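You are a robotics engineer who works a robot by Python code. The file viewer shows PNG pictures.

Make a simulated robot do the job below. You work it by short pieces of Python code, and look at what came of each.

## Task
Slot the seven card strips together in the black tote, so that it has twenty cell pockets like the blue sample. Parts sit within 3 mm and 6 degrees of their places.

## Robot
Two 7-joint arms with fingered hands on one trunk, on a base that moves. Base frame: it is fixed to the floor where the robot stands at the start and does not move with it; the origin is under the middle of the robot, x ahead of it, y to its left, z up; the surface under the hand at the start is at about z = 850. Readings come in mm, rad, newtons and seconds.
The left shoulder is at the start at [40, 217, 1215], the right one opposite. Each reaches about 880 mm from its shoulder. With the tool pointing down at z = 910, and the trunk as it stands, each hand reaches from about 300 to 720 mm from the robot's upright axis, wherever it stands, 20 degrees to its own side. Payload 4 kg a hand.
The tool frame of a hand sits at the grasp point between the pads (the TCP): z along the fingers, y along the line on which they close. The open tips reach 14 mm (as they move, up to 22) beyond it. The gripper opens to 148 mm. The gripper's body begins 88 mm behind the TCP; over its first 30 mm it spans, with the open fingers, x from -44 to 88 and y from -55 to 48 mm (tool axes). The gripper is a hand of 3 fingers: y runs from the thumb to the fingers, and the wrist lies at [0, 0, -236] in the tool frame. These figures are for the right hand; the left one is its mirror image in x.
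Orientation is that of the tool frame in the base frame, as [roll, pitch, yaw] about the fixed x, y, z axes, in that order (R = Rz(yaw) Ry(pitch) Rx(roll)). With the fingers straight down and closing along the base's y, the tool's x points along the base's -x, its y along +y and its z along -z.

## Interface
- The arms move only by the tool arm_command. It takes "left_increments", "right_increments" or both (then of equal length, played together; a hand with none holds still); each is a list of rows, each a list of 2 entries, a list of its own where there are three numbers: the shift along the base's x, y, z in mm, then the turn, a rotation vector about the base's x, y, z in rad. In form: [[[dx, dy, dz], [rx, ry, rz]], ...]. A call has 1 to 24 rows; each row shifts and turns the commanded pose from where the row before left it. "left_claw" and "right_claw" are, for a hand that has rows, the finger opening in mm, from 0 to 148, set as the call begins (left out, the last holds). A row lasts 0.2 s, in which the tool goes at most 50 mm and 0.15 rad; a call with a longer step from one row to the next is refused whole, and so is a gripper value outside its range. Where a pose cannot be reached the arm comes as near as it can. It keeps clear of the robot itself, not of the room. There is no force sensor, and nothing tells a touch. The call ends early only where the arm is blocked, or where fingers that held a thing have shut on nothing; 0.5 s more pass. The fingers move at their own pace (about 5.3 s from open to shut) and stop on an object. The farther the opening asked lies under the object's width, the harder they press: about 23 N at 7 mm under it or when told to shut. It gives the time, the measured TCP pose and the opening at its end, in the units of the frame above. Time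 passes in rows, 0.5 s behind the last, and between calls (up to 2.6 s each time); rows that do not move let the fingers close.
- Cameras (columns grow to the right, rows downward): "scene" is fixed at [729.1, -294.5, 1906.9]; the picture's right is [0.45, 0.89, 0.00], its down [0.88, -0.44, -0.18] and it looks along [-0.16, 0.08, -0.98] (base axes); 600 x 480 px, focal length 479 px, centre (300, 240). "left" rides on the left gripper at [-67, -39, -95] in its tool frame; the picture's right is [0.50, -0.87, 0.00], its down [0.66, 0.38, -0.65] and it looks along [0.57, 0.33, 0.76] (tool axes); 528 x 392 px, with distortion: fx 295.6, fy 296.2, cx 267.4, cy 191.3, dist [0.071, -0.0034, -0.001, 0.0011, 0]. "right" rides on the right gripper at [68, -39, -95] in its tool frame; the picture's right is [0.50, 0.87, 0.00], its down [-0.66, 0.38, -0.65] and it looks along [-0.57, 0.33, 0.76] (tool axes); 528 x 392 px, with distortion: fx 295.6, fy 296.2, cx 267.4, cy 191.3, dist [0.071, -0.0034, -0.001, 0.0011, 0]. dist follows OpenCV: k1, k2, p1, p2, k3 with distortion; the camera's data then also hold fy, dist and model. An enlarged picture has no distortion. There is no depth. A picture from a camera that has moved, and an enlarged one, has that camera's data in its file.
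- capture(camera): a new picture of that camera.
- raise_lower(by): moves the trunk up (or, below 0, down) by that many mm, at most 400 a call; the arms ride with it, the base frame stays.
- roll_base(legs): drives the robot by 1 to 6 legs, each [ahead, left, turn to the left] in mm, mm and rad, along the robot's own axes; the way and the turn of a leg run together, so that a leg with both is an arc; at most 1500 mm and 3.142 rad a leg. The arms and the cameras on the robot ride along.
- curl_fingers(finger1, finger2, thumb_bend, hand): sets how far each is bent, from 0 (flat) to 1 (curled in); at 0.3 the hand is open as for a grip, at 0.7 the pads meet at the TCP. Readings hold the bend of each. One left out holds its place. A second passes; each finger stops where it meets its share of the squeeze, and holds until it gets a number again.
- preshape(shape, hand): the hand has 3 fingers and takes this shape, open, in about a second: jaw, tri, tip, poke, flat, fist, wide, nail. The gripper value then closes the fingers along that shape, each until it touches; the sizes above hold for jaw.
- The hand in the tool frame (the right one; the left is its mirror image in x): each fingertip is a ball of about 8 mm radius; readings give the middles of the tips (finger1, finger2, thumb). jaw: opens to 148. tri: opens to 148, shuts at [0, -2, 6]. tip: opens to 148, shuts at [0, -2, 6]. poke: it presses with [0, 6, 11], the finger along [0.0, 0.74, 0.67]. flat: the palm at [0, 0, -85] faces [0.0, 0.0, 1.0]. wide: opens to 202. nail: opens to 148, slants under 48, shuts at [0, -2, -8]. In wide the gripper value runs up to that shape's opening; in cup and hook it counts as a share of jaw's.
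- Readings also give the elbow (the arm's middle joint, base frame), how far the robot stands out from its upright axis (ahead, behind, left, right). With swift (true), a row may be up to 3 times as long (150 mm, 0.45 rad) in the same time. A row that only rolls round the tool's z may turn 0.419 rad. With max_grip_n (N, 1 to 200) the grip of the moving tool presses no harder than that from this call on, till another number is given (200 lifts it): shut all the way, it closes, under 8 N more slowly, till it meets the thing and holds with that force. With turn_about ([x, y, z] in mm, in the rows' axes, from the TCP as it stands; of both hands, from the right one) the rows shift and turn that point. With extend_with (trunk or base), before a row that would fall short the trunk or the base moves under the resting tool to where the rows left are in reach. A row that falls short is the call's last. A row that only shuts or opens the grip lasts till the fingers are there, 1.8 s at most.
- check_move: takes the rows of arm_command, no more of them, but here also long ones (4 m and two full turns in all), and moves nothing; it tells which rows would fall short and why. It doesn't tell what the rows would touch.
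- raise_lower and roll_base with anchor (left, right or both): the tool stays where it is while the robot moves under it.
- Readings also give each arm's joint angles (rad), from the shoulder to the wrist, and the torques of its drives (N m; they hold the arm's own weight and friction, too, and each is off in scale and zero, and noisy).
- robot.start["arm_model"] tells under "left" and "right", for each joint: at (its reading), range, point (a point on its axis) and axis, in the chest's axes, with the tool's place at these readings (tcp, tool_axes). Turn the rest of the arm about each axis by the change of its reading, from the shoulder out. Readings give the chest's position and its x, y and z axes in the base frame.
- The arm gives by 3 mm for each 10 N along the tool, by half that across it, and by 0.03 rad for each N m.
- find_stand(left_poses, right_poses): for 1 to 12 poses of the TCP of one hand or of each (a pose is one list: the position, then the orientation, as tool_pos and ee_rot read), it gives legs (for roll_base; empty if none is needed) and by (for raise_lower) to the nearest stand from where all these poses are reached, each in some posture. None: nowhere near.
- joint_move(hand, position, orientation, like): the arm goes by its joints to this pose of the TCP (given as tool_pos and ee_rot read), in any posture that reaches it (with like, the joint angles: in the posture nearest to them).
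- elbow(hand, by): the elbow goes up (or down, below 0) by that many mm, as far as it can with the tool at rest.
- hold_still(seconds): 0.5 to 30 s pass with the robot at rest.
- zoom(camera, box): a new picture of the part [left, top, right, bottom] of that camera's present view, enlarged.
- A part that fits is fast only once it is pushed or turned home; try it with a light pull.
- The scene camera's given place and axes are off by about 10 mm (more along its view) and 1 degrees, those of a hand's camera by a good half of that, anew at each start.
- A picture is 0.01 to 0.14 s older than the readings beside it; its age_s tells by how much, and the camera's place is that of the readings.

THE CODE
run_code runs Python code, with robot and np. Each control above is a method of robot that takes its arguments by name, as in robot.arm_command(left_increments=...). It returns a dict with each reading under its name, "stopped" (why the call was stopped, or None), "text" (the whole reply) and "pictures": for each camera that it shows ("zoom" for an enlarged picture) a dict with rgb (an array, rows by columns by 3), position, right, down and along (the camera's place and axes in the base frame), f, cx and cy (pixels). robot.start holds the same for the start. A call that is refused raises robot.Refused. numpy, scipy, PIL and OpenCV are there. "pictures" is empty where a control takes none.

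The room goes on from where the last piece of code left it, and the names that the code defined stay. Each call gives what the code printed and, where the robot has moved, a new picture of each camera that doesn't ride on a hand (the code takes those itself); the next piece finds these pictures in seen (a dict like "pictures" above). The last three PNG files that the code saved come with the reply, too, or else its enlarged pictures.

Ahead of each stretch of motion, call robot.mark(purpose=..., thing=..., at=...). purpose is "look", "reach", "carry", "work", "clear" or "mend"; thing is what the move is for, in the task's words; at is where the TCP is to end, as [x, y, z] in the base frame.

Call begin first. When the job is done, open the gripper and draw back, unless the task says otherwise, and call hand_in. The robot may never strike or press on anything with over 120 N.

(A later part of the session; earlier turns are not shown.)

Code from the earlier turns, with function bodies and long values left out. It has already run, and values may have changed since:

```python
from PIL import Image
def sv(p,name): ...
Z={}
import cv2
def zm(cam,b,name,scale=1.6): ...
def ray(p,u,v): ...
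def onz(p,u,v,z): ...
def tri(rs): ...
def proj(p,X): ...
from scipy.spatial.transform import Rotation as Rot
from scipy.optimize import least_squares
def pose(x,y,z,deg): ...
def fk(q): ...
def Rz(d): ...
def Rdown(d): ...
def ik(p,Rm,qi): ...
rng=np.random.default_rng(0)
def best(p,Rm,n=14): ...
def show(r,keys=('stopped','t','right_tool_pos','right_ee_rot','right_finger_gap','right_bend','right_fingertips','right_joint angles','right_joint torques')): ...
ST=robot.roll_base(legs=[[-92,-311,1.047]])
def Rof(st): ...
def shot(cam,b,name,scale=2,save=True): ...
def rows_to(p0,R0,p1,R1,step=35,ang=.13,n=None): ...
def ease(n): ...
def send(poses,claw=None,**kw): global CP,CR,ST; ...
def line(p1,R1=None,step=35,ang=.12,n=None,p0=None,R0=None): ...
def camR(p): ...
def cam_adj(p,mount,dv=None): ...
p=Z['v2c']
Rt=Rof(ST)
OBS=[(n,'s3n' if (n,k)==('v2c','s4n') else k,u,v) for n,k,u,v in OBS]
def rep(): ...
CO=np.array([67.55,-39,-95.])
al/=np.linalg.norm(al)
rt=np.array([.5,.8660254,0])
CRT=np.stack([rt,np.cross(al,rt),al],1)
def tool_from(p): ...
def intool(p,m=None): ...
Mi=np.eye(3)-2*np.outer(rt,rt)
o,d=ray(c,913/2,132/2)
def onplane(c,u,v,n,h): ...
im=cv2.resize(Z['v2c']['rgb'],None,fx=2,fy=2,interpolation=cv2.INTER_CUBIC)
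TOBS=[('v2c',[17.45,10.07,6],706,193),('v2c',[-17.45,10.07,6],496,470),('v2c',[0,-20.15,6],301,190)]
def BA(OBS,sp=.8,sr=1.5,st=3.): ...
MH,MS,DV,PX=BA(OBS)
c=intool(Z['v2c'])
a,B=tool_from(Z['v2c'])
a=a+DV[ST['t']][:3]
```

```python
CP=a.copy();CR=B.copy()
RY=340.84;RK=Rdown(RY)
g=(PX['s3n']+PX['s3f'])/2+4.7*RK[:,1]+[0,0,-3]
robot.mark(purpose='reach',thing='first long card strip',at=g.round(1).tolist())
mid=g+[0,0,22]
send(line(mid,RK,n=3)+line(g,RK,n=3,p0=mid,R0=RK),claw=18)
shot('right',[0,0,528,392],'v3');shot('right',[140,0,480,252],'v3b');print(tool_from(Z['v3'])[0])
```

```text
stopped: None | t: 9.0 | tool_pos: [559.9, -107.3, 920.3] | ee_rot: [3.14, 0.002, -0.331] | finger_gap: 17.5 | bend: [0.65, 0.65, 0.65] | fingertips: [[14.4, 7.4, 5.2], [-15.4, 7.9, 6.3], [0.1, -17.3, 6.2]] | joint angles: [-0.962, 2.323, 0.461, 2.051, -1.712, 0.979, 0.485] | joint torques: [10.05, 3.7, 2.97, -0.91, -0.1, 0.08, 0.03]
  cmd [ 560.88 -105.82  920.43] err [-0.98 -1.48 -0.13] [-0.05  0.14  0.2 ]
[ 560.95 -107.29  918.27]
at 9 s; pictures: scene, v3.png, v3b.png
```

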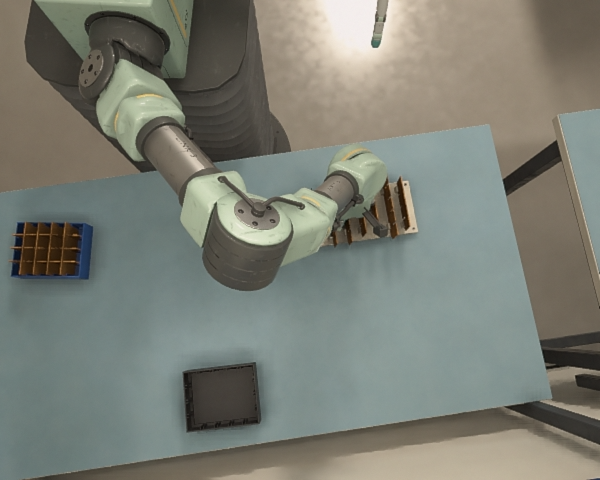

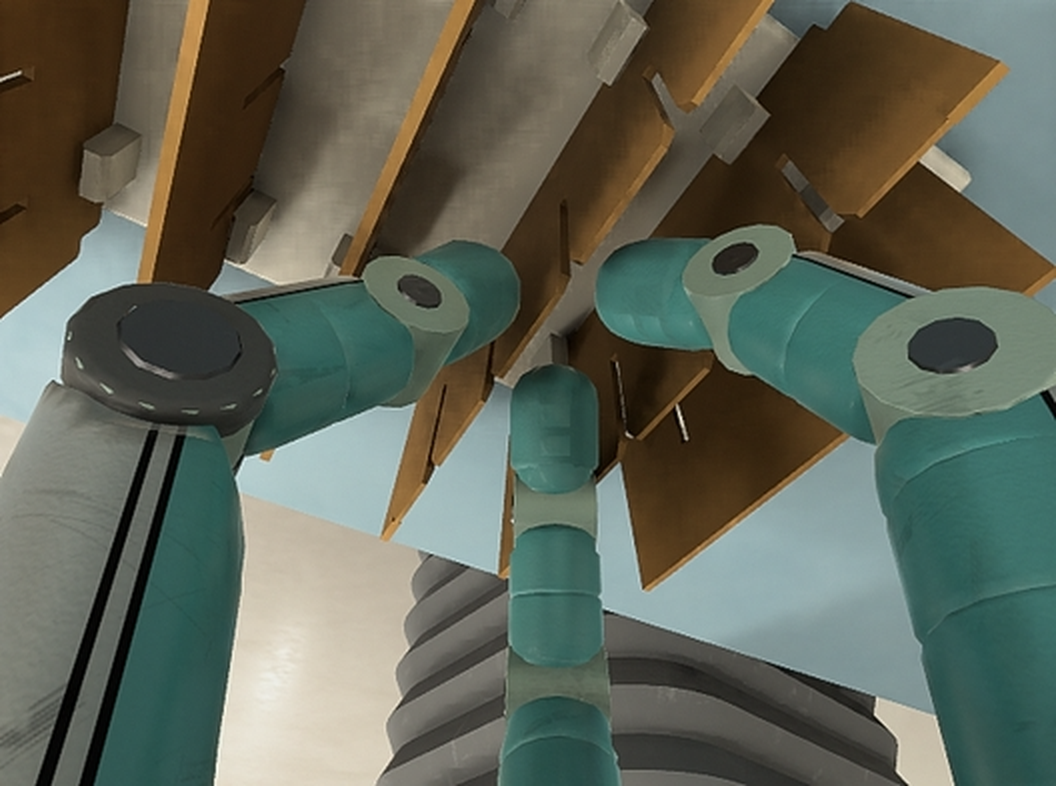

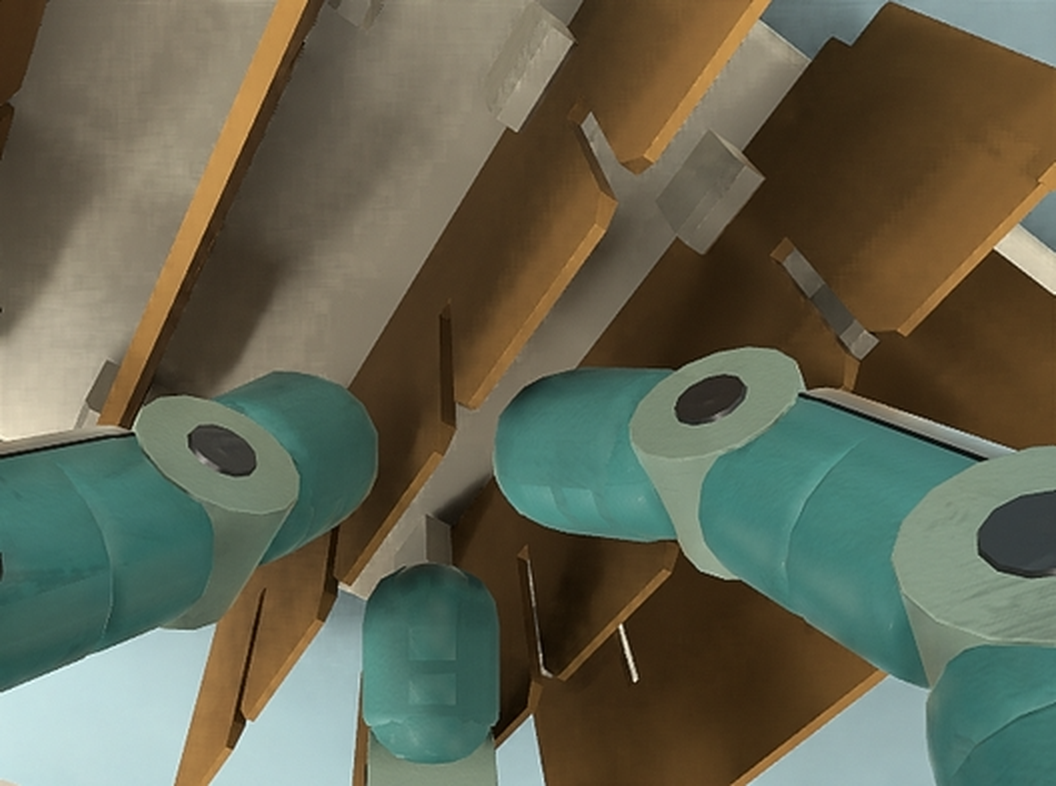

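```python
for k,(u,v) in dict(s2f=(1005,66),s3n=(385,539),s4n=(265,460),s2n=(503,577),s1n=(647,589)).items(): OBS.append(('v3',k,u,v))
MH,MS,DV,PX=BA(OBS);rep()
a,B=tool_from(Z['v3']);a=a+DV[ST['t']][:3];B=Rot.from_rotvec(DV[ST['t']][3:]/1000).as_matrix()@B;print(a)
for i in (2,3,4): print(i,B.T@(PX[f's{i}n']-a),B.T@(PX[f's{i}f']-a))
def C(n):
    p=Z[n];return cam_adj(p,MS) if p['cam']=='scene' else cam_adj(p,MH,DV.get(p['st']['t']))
def sframe(i,lean):
    a,b=PX[f's{i}n'],PX[f's{i}f'];return (a+b)/2,Rz(-19.16)@Rot.from_euler('x',lean,degrees=True).as_matrix()
def onstrip(n,i,lean,y,uvs):
    o,Rm=sframe(i,lean)
    for u,v in uvs: print(n,i,(u,v),Rm.T@(onplane(C(n),u,v,Rm[:,1],o@Rm[:,1]+y)-o))
onstrip('r_rack1',1,1.75,-1.2,[(807,468),(736,243),(725,239),(697,254),(692,240),(682,236),(596,430),(580,437),(568,315),(553,322),(540,319),(430,530),(414,538),(272,626),(257,633),(420,393),(411,408),(397,421),(385,417)])
onstrip('v3',2,-1.75,1.2,[(1000,62),(851,2),(842,7),(826,28),(814,26),(808,30),(948,116)])
onstrip('v3b',3,-1.75,.8,[(569,121),(580,104),(599,194),(588,176),(644,155),(621,160),(463,402),(433,452),(340,580),(317,618),(247,717)])
onstrip('v3b',3,-1.75,-.8,[(617,203),(609,227),(652,161),(472,408),(443,456),(349,585)])
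```

```text
rms 0.2558169577528756 tips [ 0.07  2.91  1.06 -7.45  1.85  4.42] 
hand [-4.11  4.3  10.97  8.51 -1.81 -0.32] [0.47 0.4  1.12 1.65 2.72 3.03] 
scene [-0.06  5.77  2.05 -1.57 -2.02 12.69] [3.7  2.88 3.07 2.85 3.62 3.65]
[[-0.43 -0.66 -0.33 -0.5   0.71  0.4 ]
 [ 0.56  0.29 -0.3   0.22 -0.71 -0.44]
 [-0.05  0.17 -1.33 -0.28 -0.74 -0.23]
 [-0.11  0.22  1.99 -0.14  0.98 -0.07]]
1 [ 540.65 -165.16  922.01] 111.13 -19.24 -0.3
2 [ 552.38 -131.4   921.92] 139.24 -19.27 -0.08
3 [ 563.06 -101.13  922.12] 139.18 -19.2 -0.1
4 [573.65 -70.62 922.23] 111.16 -19.29 0.01
5 [582.99 -43.97 922.34] 110.95 -19.17 -0.06
6 [594.75 -10.24 922.25] 139.16 -19.23 0.03
7 [604.08  16.46 922.41] 111.12 -19.2 -0.24
screwA [ 486.61 -165.5   861.78]
screwB [ 583.06 -199.13  861.94]
toteBR [ 866.01 -461.25  896.42]
toteTR [ 756.22 -418.96  895.89]
toteTRb [ 756.11 -419.22  853.07]
[ 560.83 -107.07  920.25]
2 [-69.71  25.38  -1.87] [69.53 26.15 -1.47]
3 [-69.41  -6.65  -2.07] [69.77 -6.04 -1.66]
4 [-55.29 -38.96  -2.08] [ 55.86 -38.31  -1.85]
r_rack1 1 (807, 468) [-55.82  -1.2    0.75]
r_rack1 1 (736, 243) [-56.06  -1.2  -50.47]
r_rack1 1 (725, 239) [-54.74  -1.2  -52.75]
r_rack1 1 (697, 254) [-50.26  -1.2  -53.27]
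r_rack1 1 (692, 240) [-50.16  -1.2  -56.93]
r_rack1 1 (682, 236) [-48.93  -1.2  -59.15]
r_rack1 1 (596, 430) [-29.34  -1.2  -29.73]
r_rack1 1 (580, 437) [-26.81  -1.2  -30.27]
r_rack1 1 (568, 315) [-29.3   -1.2  -57.49]
r_rack1 1 (553, 322) [-26.79  -1.2  -58.01]
r_rack1 1 (540, 319) [-24.92  -1.2  -60.49]
r_rack1 1 (430, 530) [ -1.45  -1.2  -29.8 ]
r_rack1 1 (414, 538) [  1.28  -1.2  -30.14]
r_rack1 1 (272, 626) [ 26.58  -1.2  -29.69]
r_rack1 1 (257, 633) [ 29.29  -1.2  -30.13]
r_rack1 1 (420, 393) [ -3.55  -1.2  -60.79]
r_rack1 1 (411, 408) [ -1.65  -1.2  -58.67]
r_rack1 1 (397, 421) [  1.02  -1.2  -57.71]
r_rack1 1 (385, 417) [  2.91  -1.2  -60.33]
v3 2 (1000, 62) [69.48  1.2   0.49]
v3 2 (851, 2) [ 69.36   1.2  -51.29]
v3 2 (842, 7) [ 68.06   1.2  -53.35]
v3 2 (826, 28) [ 63.83   1.2  -53.18]
v3 2 (814, 26) [ 63.15   1.2  -59.07]
v3 2 (808, 30) [ 62.03   1.2  -60.42]
v3 2 (948, 116) [61.75  1.2   0.6 ]
v3b 3 (569, 121) [ 40.44   0.8  -30.39]
v3b 3 (580, 104) [ 42.52   0.8  -30.35]
v3b 3 (599, 194) [40.24  0.8  -3.77]
v3b 3 (588, 176) [ 39.93   0.8  -10.45]
v3b 3 (644, 155) [45.58  0.8   0.71]
v3b 3 (621, 160) [43.6   0.8  -4.17]
v3b 3 (463, 402) [16.49  0.8  -1.35]
v3b 3 (433, 452) [10.4   0.8   0.14]
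v3b 3 (340, 580) [-11.36   0.8   -0.9 ]
v3b 3 (317, 618) [-17.3    0.8    0.34]
v3b 3 (247, 717) [-38.55   0.8    0.18]
v3b 3 (617, 203) [40.64 -0.8  -2.66]
v3b 3 (609, 227) [38.94 -0.8  -0.44]
v3b 3 (652, 161) [45.3  -0.8  -1.41]
v3b 3 (472, 408) [15.84 -0.8  -2.6 ]
v3b 3 (443, 456) [ 9.89 -0.8  -1.12]
v3b 3 (349, 585) [-12.15  -0.8   -1.8 ]
at 9 s; pictures: none, as the robot has not moved
```

```python
g=CP-1.6*RK[:,1]+[0,0,-1]
send([(g,CR)]*5,claw=0)
shot('right',[0,0,528,392],'v4');print(tool_from(Z['v4'])[0])
```

```text
stopped: None | t: 10.4 | tool_pos: [559.9, -104.0, 918.9] | ee_rot: [-3.141, 0.002, -0.329] | finger_gap: 2.0 | bend: [0.71, 0.71, 0.69] | fingertips: [[5.0, 3.7, 4.1], [-4.7, 4.3, 5.3], [0.4, -7.6, 5.1]] | joint angles: [-0.969, 2.327, 0.464, 2.046, -1.71, 0.976, 0.485] | joint torques: [10.88, 3.39, 3.23, -1.34, -0.05, 0.22, -0.02]
  cmd [ 561.41 -104.31  919.43] err [-1.51  0.31 -0.53] [0.07 0.1  0.31]
[ 561.27 -106.08  918.26]
at 10 s; pictures: scene, v4.png
```

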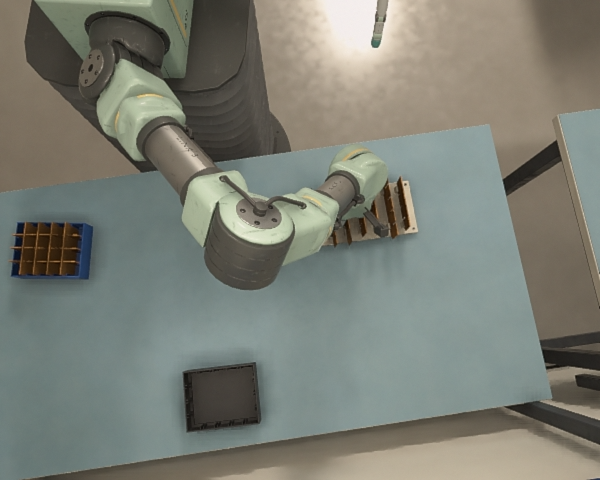

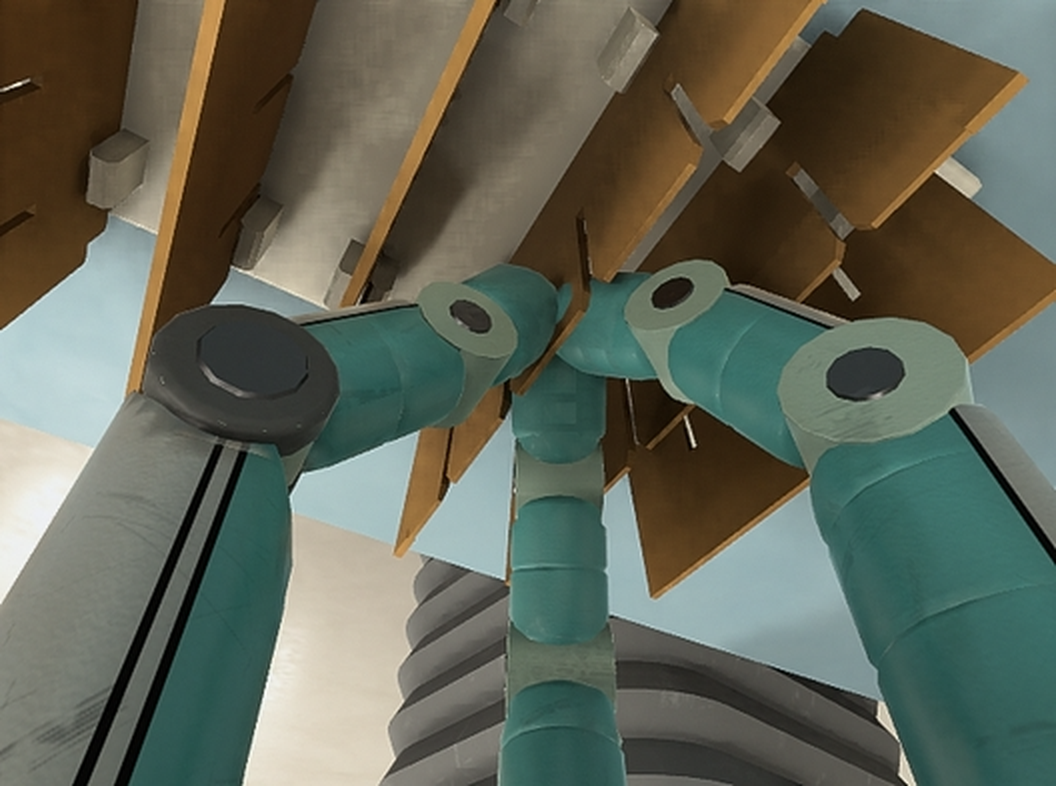

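```python
robot.mark(purpose='carry',thing='first long card strip',at=[810,-515,975])
p0=CP.copy()
send([(p0+[0,0,h],CR) for h in (4,11,20,34,52,68,78)])
shot('right',[0,0,528,392],'v5');print(tool_from(Z['v5'])[0])
shot('right',[250,0,450,148],'v5a');shot('right',[160,170,320,289],'v5b');
```

```text
stopped: None | t: 12.4 | tool_pos: [559.6, -103.3, 995.8] | ee_rot: [3.14, 0.002, -0.331] | finger_gap: 2.1 | bend: [0.71, 0.71, 0.69] | fingertips: [[5.0, 3.7, 4.1], [-4.7, 4.3, 5.3], [0.4, -7.6, 5.1]] | joint angles: [-0.761, 2.323, 0.466, 2.056, -1.562, 1.134, 0.319] | joint torques: [10.53, 5.1, 3.7, -2.21, 0.02, 0.26, -0.03]
  cmd [ 561.41 -104.31  997.43] err [-1.81  1.01 -1.63] [-0.05  0.14  0.2 ]
[ 560.05 -104.13  995.63]
at 12 s; pictures: scene, v5.png, v5a.png, v5b.png
```

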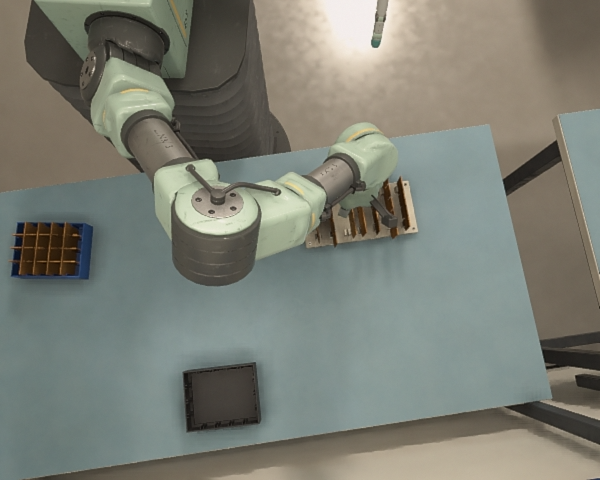

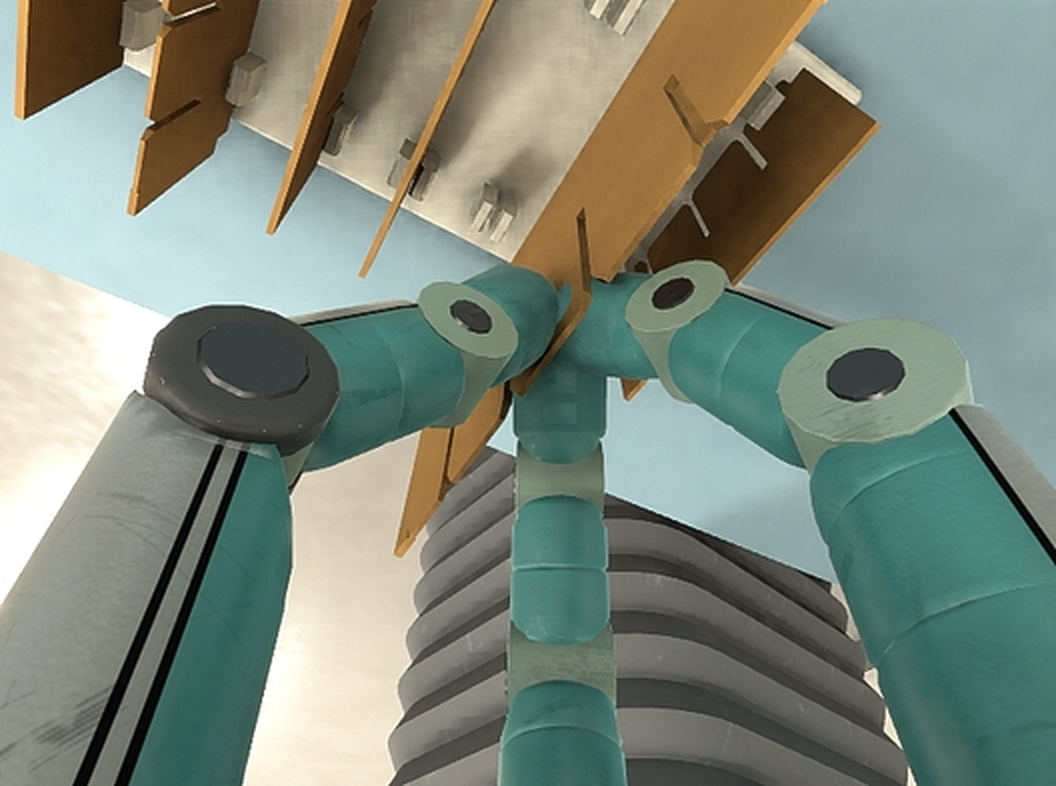

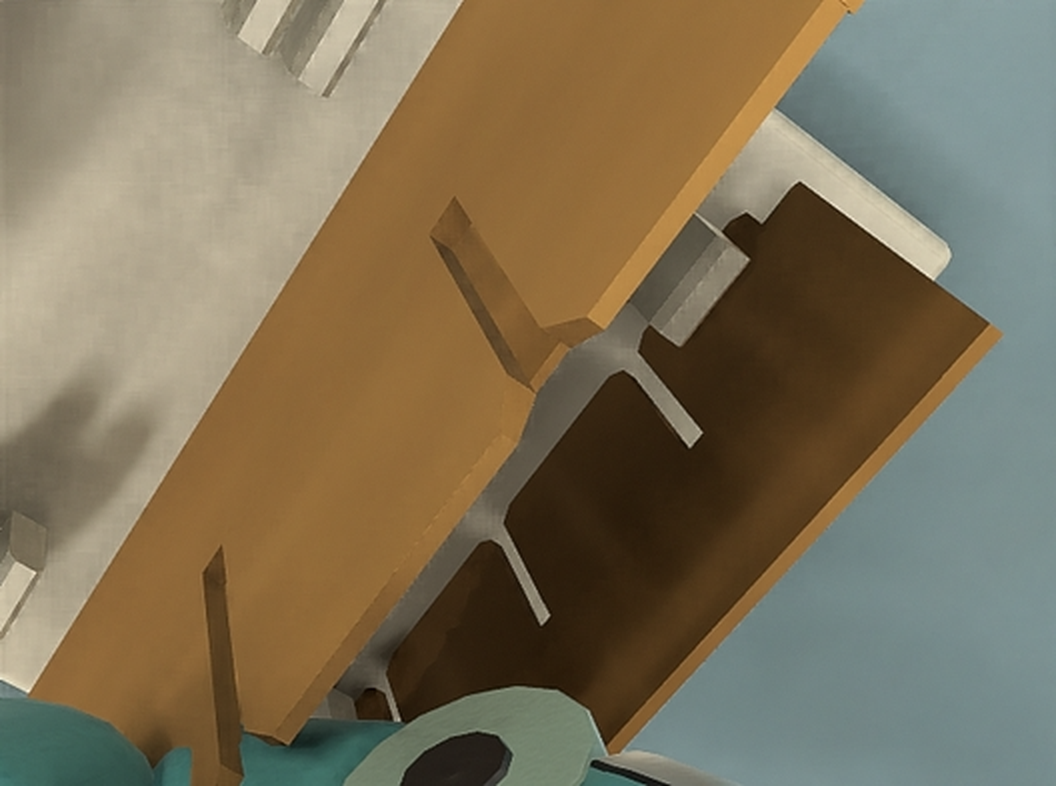

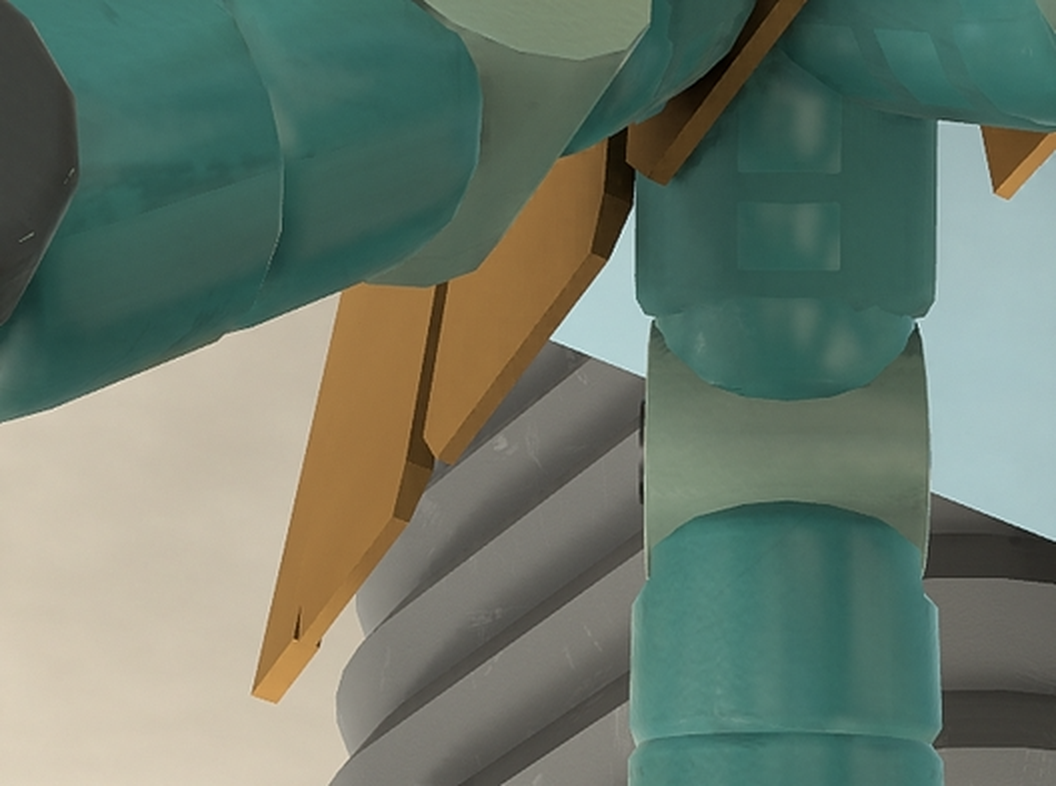

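```python
for k,(u,v) in dict(s1f=(876,123),s4n=(363,275),s5n=(271,233),s6n=(132,213),s7n=(21,117),s1n=(628,398)).items(): OBS.append(('v5',k,u,v))
OBS+=[('v5a','s1f',996,329),('v5b','s1n',1001,196),('v4','s2f',1024,76),('v4','s1n',653,596)]
MH,MS,DV,PX=BA(OBS,sp=1.0)
def pts(d):
    w,c,dd,h,T,L,sd,e=d;a=w/2;b=a+c
    return [('v5a',(42-a,T,-sd),431,236),('v5a',(42+a,T,-sd),455,198),('v5a',(42+b,h,0),587,318),('v5a',(42+b,-h,0),604,329),('v5a',(42-b,h,0),503,435),('v5a',(42-b,-h,0),519,444),('v5a',(42-a,T,-dd),518,383),
    ('v5a',(14-a,T,-sd),203,571),('v5a',(14+a,T,-sd),221,546),('v5a',(14+b,h,0),275,737),('v5a',(14+b,-h,0),289,745),('v5a',(e,-T,0),853,14),
    ('v5b',(-14+b,h,0),651,177),('v5b',(-14+b,-h,0),666,184),('v5b',(-14-b,h,0),591,252),('v5b',(-14-b,-h,0),606,260),('v5b',(-14-a,T,-dd),606,195),
    ('v5b',(-42+b,h,0),438,459),('v5b',(-42+b,-h,0),453,465),('v5b',(-42+a,T,-dd),424,436),('v5b',(-42-b,h,0),393,516),('v5b',(-42-b,-h,0),408,522),('v5b',(-42-a,T,-dd),407,462),
    ('v5b',(-L,T,0),252,694),('v5b',(-L,-T,0),275,703),('v5b',(-e,T,0),294,637),('v5b',(-e,-T,0),318,647)]
FL=np.diag([1.,-1,-1])
def f(x):
    Rm=Rot.from_rotvec(np.radians(x[3:6])).as_matrix()@FL
    return np.ravel([proj(intool(Z[n]),Rm@np.array(P_)+x[:3])-[u/2,v/2] for n,P_,u,v in pts(x[6:])])
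s=least_squares(f,[0,-2,-3,0,0,0,2.8,2,4,.7,1.2,69.6,30,61.6]);print(s.x,np.sqrt(np.mean(s.fun**2)));print(np.sqrt(np.diag(np.linalg.inv(s.jac.T@s.jac)))*.4)
Rm=Rot.from_rotvec(np.radians(s.x[3:6])).as_matrix()@FL;o=s.x[:3]
for uv in [(463,0),(30,692)]: print(Rm.T@(onplane(intool(Z['v5a']),*uv,Rm[:,1],o@Rm[:,1]+s.x[10])-o))
TC=np.array([onz(C('toteA'),u/2,v/2,(PX['toteTR'][2]+PX['toteBR'][2])/2) for u,v in [(125,203),(985,104),(1052,827),(174,932)]]);print(TC,TC.mean(0),np.linalg.norm(TC-np.roll(TC,1,0),axis=1),np.degrees(np.arctan2(*(TC[1]-TC[0])[1::-1])))
```

```text
rms 0.29375054493998315 tips [-0.28  3.01  0.86 -7.46  1.76  4.45] 
hand [-4.05  4.41 10.85  9.35 -1.97 -0.66] [0.47 0.4  1.15 1.56 2.82 3.18] 
scene [ 0.41  5.78  2.12 -1.72 -2.88 13.18] [3.64 2.86 3.32 2.81 3.55 3.9 ]
[[-0.48 -0.82 -0.52 -0.51  0.4  -0.1 ]
 [ 0.56  0.22 -0.6   0.03 -0.33 -0.9 ]
 [-0.17 -0.14 -1.83 -0.84 -0.3  -0.55]
 [-0.24 -0.12  1.7  -0.48  0.63 -0.33]
 [-0.29  0.57  0.27  0.09  0.36  0.07]
 [ 0.57  0.31  1.01  0.96 -0.53  1.56]]
[ 1.06 -2.66 -5.59 -0.41 -0.34  0.54  2.67  2.07  2.95  0.53  0.82 69.44 31.34 61.52] 0.773189540335907
[0.02 0.02 0.05 0.1  0.04 0.02 0.04 0.03 0.05 0.01 0.02 0.08 0.14 0.03]
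[ 51.85   0.82 -59.95]
[-16.8    0.82 -58.94]
[[ 703.35 -556.52  896.01]
 [ 756.08 -419.54  896.01]
 [ 865.94 -461.82  896.01]
 [ 813.56 -598.89  896.01]] [ 784.73 -509.19  896.01] [118.07 146.78 117.71 146.73] 68.94658096269313
at 12 s; pictures: none, as the robot has not moved
```

```python
def pts(d):
    a0,a,b,dd,h,T2,T,L,sd,e,H=d
    return [('v5a',(42-a0,T,-sd),431,236),('v5a',(42+a0,T,-sd),455,198),('v5a',(42+b,h,0),587,318),('v5a',(42+b,-h,0),604,329),('v5a',(42-b,h,0),503,435),('v5a',(42-b,-h,0),519,444),('v5a',(42-a,T2,-dd),518,383),
    ('v5a',(14-a0,T,-sd),203,571),('v5a',(14+a0,T,-sd),221,546),('v5a',(14+b,h,0),275,737),('v5a',(14+b,-h,0),289,745),('v5a',(e,-T,0),853,14),
    ('v5b',(-14+b,h,0),651,177),('v5b',(-14+b,-h,0),666,184),('v5b',(-14-b,h,0),591,252),('v5b',(-14-b,-h,0),606,260),('v5b',(-14-a,T2,-dd),606,195),('v5b',(-14-a,-T2,-dd),631,205),
    ('v5b',(-42+b,h,0),438,459),('v5b',(-42+b,-h,0),453,465),('v5b',(-42+a,T2,-dd),424,436),('v5b',(-42-b,h,0),393,516),('v5b',(-42-b,-h,0),408,522),('v5b',(-42-a,T2,-dd),407,462),('v5b',(-42-a,-T2,-dd),432,471),
    ('v5b',(-L,T,0),252,694),('v5b',(-L,-T,0),275,703),('v5b',(-e,T,0),294,637),('v5b',(-e,-T,0),318,647)]
def f(x):
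    Rm=Rot.from_rotvec(np.radians(x[3:6])).as_matrix()@FL;o=x[:3]
    r=np.ravel([proj(intool(Z[n]),Rm@np.array(P_)+x[:3])-[u/2,v/2] for n,P_,u,v in pts(x[6:])])
    return np.r_[r,[(Rm.T@(onplane(intool(Z['v5a']),*uv,Rm[:,1],o@Rm[:,1]+x[12])-o))[2]+x[16] for uv in [(463,0),(30,692)]]]
s=least_squares(f,[0,-2,-3,0,0,0,1.3,1.3,3.4,4,.6,1,1,69.6,30,61.6,60]);print(s.x,np.sqrt(np.mean(s.fun**2)));print(np.sqrt(np.diag(np.linalg.inv(s.jac.T@s.jac)))*.4);print(s.fun)
IH=(s.x[:3].copy(),Rot.from_rotvec(np.radians(s.x[3:6])).as_matrix()@FL)
TO=TC.mean(0);TY=68.95;TR=Rz(TY)
for u,v in [(155,372),(179,369),(158,406),(181,403),(167,545),(169,580),(179,719),(181,754),(957,276),(960,313),(973,450),(976,485),(989,623),(992,659),(292,226),(326,222),(459,206),(492,203),(623,189),(657,185),(789,168),(822,165),(339,868),(373,864),(509,848),(542,844),(678,828),(711,824),(845,808),(879,804),(145,218),(973,121),(1035,813),(187,916),(272,829),(1017,742)]:
    print((u,v),TR.T@(onz(C('toteA'),u/2,v/2,893)-TO))
```

```text
[ 1.07 -2.67 -5.6  -0.53 -0.34  0.52  1.28  1.38  3.41  2.99  0.53  0.79  0.88 69.44 31.31 61.51 59.7 ] 0.7264186958548754
[0.02 0.02 0.05 0.1  0.04 0.02 0.03 0.03 0.01 0.04 0.01 0.02 0.02 0.08 0.14 0.03 0.5 ]
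[-0.12 -0.76 -0.05  0.29  1.32  0.43  0.78  0.48 -0.36 -0.25 -0.57  0.32 -2.79 -1.9   0.25  0.75  0.45 -0.43 -0.33 -0.37 -0.09 -0.45  0.86  0.93 -1.01  0.21
 -0.43  0.31  0.64  0.24  1.04 -0.4   0.57  0.04 -0.26  0.15 -0.28 -0.77 -0.41 -0.98  0.9   1.59  0.26 -0.2  -0.02 -0.58  0.64  0.38 -1.17 -0.12  0.26  0.5
 -0.13 -0.4   0.31  1.01 -0.31 -0.17 -0.46  0.46]
(155, 372) [-71.    30.5   -3.01]
(179, 369) [-66.92  30.53  -3.01]
(158, 406) [-70.88  24.9   -3.01]
(181, 403) [-66.97  24.96  -3.01]
(167, 545) [-70.95   2.21  -3.01]
(169, 580) [-71.01  -3.47  -3.01]
(179, 719) [-70.9  -25.95  -3.01]
(181, 754) [-70.96 -31.57  -3.01]
(957, 276) [65.64 31.03 -3.01]
(960, 313) [65.57 24.94 -3.01]
(973, 450) [65.65  2.45 -3.01]
(976, 485) [65.62 -3.26 -3.01]
(989, 623) [ 65.68 -25.69  -3.01]
(992, 659) [ 65.64 -31.5   -3.01]
(292, 226) [-46.13  51.81  -3.01]
(326, 222) [-40.33  51.82  -3.01]
(459, 206) [-17.6   51.93  -3.01]
(492, 203) [-11.97  51.8   -3.01]
(623, 189) [10.41 51.62 -3.01]
(657, 185) [16.23 51.63 -3.01]
(789, 168) [38.84 51.92 -3.01]
(822, 165) [44.48 51.79 -3.01]
(339, 868) [-45.98 -52.61  -3.01]
(373, 864) [-40.28 -52.6   -3.01]
(509, 848) [-17.48 -52.59  -3.01]
(542, 844) [-11.94 -52.56  -3.01]
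(678, 828) [ 10.88 -52.55  -3.01]
(711, 824) [ 16.42 -52.53  -3.01]
(845, 808) [ 38.93 -52.47  -3.01]
(879, 804) [ 44.64 -52.47  -3.01]
(145, 218) [-70.94  55.91  -3.01]
(973, 121) [70.76 56.17 -3.01]
(1035, 813) [ 70.44 -56.79  -3.01]
(187, 916) [-71.78 -57.38  -3.01]
(272, 829) [-56.66 -45.19  -3.01]
(1017, 742) [ 68.54 -45.19  -3.01]
at 12 s; pictures: none, as the robot has not moved
```

```python
rep()
def tool_for(o,Rs,IH):
    Rt=Rs@IH[1].T;return np.array(o)-Rt@IH[0],Rt
def here(n):
    a,B=tool_from(Z[n]);d=DV.get(Z[n]['st']['t'],np.zeros(6));return a+d[:3],Rot.from_rotvec(d[3:]/1000).as_matrix()@B
CP,CR=here('v5')
g,Rg=tool_for(TO+TR@[0,28,72],Rz(TY+180),IH);print(g)
robot.mark(purpose='carry',thing='first long card strip',at=g.round(1).tolist())
send(line(g,Rg,step=32,ang=.115))
shot('right',[0,0,528,392],'v6');print(tool_from(Z['v6'])[0])
shot('scene',[172,355,272,435],'s6');
```

```text
1 [ 540.58 -165.51  921.7 ] 111.15 -19.25 -0.39
2 [ 552.33 -131.79  921.68] 139.27 -19.3 0.01
3 [ 563.03 -101.5   921.81] 139.2 -19.22 -0.09
4 [573.63 -71.01 921.89] 111.16 -19.3 0.0
5 [582.98 -44.36 921.99] 110.96 -19.17 -0.09
6 [594.75 -10.63 921.87] 139.18 -19.24 0.02
7 [604.1   16.09 921.99] 111.12 -19.24 -0.21
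screwA [ 486.53 -165.91  861.54]
screwB [ 582.98 -199.58  861.69]
toteBR [ 865.9  -461.81  896.28]
toteTR [ 756.09 -419.47  895.75]
toteTRb [ 755.97 -419.76  852.92]
[ 756.52 -497.25  962.38]
stopped: None | t: 15.9 | tool_pos: [754.4, -497.0, 964.6] | ee_rot: [-3.133, -0.004, -1.926] | finger_gap: 2.1 | bend: [0.71, 0.71, 0.69] | fingertips: [[5.0, 3.7, 4.1], [-4.7, 4.3, 5.3], [0.4, -7.6, 5.1]] | joint angles: [0.452, 2.056, -1.166, 1.621, -1.381, 1.108, 0.6] | joint torques: [0.29, 13.74, 3.18, -2.89, -0.07, 0.1, 0.02]
  cmd [ 756.52 -497.25  962.38] err [-2.12  0.25  2.22] [ 0.12 -0.    0.18]
[ 755.69 -498.21  964.69]
at 16 s; pictures: scene, v6.png, s6.png
```

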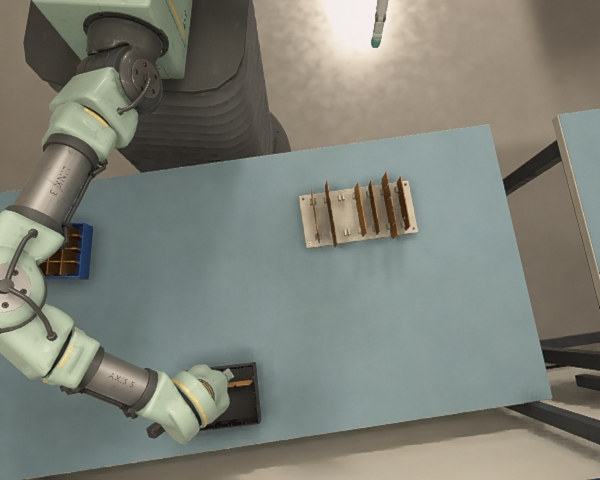

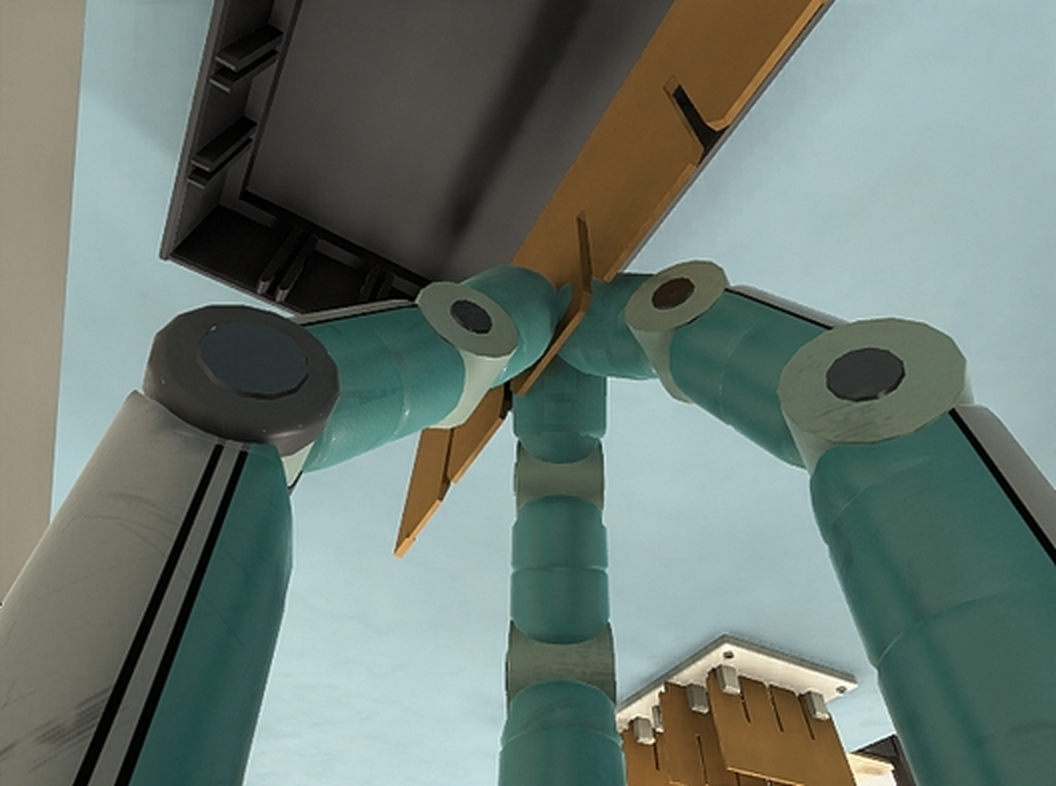

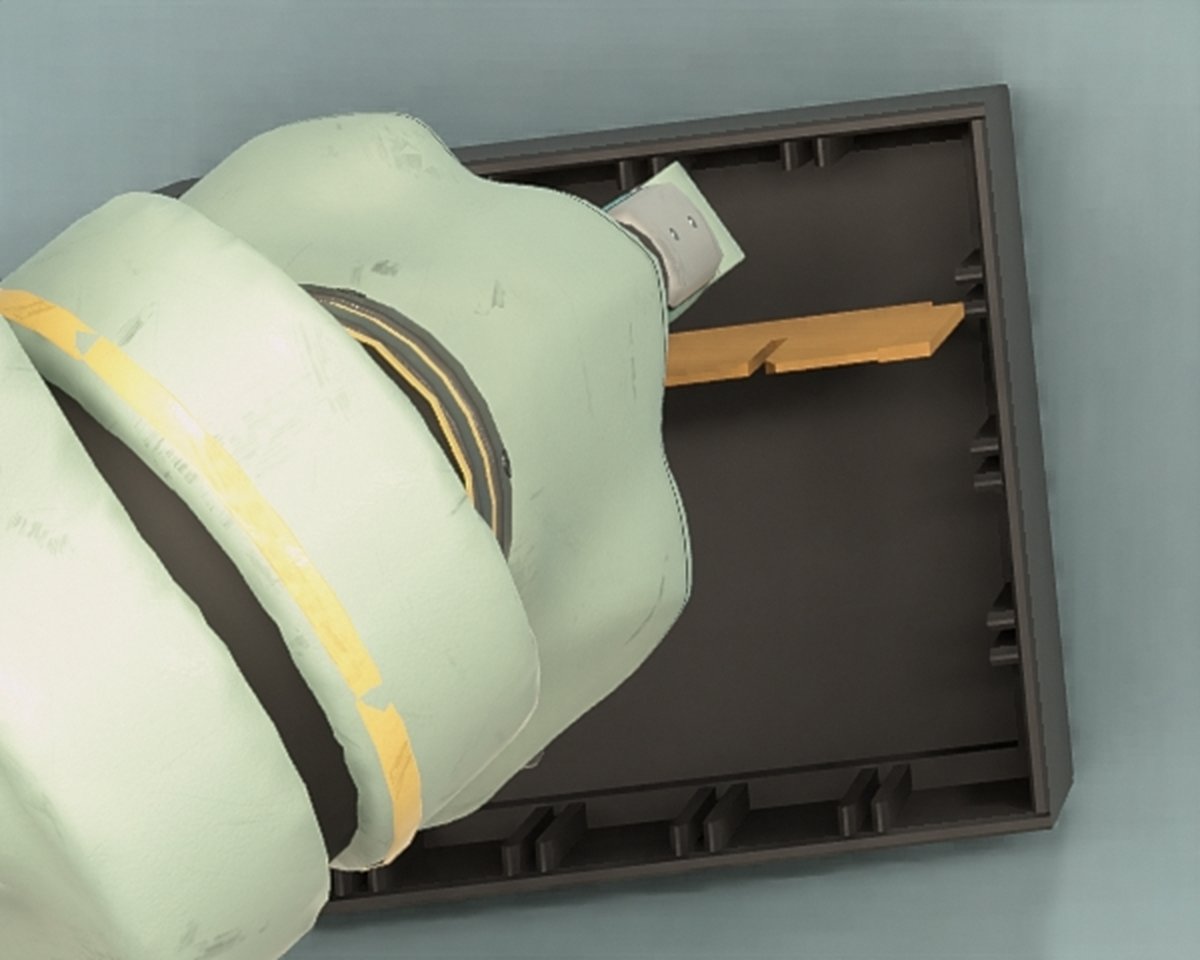

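```python
def bright(n,g=.55,scale=2):
    im=(255*(Z[n]['rgb']/255.)**g).astype(np.uint8);im=Image.fromarray(im);im.resize((im.width*scale,im.height*scale),Image.LANCZOS).save(n+'.png')
shot('right',[40,0,260,163],'v6a');bright('v6a')
shot('right',[300,300,440,392],'v6b')
shot('right',[250,0,450,148],'v6c');
```

```text
at 16 s; pictures: v6a.png, v6b.png, v6c.png
```

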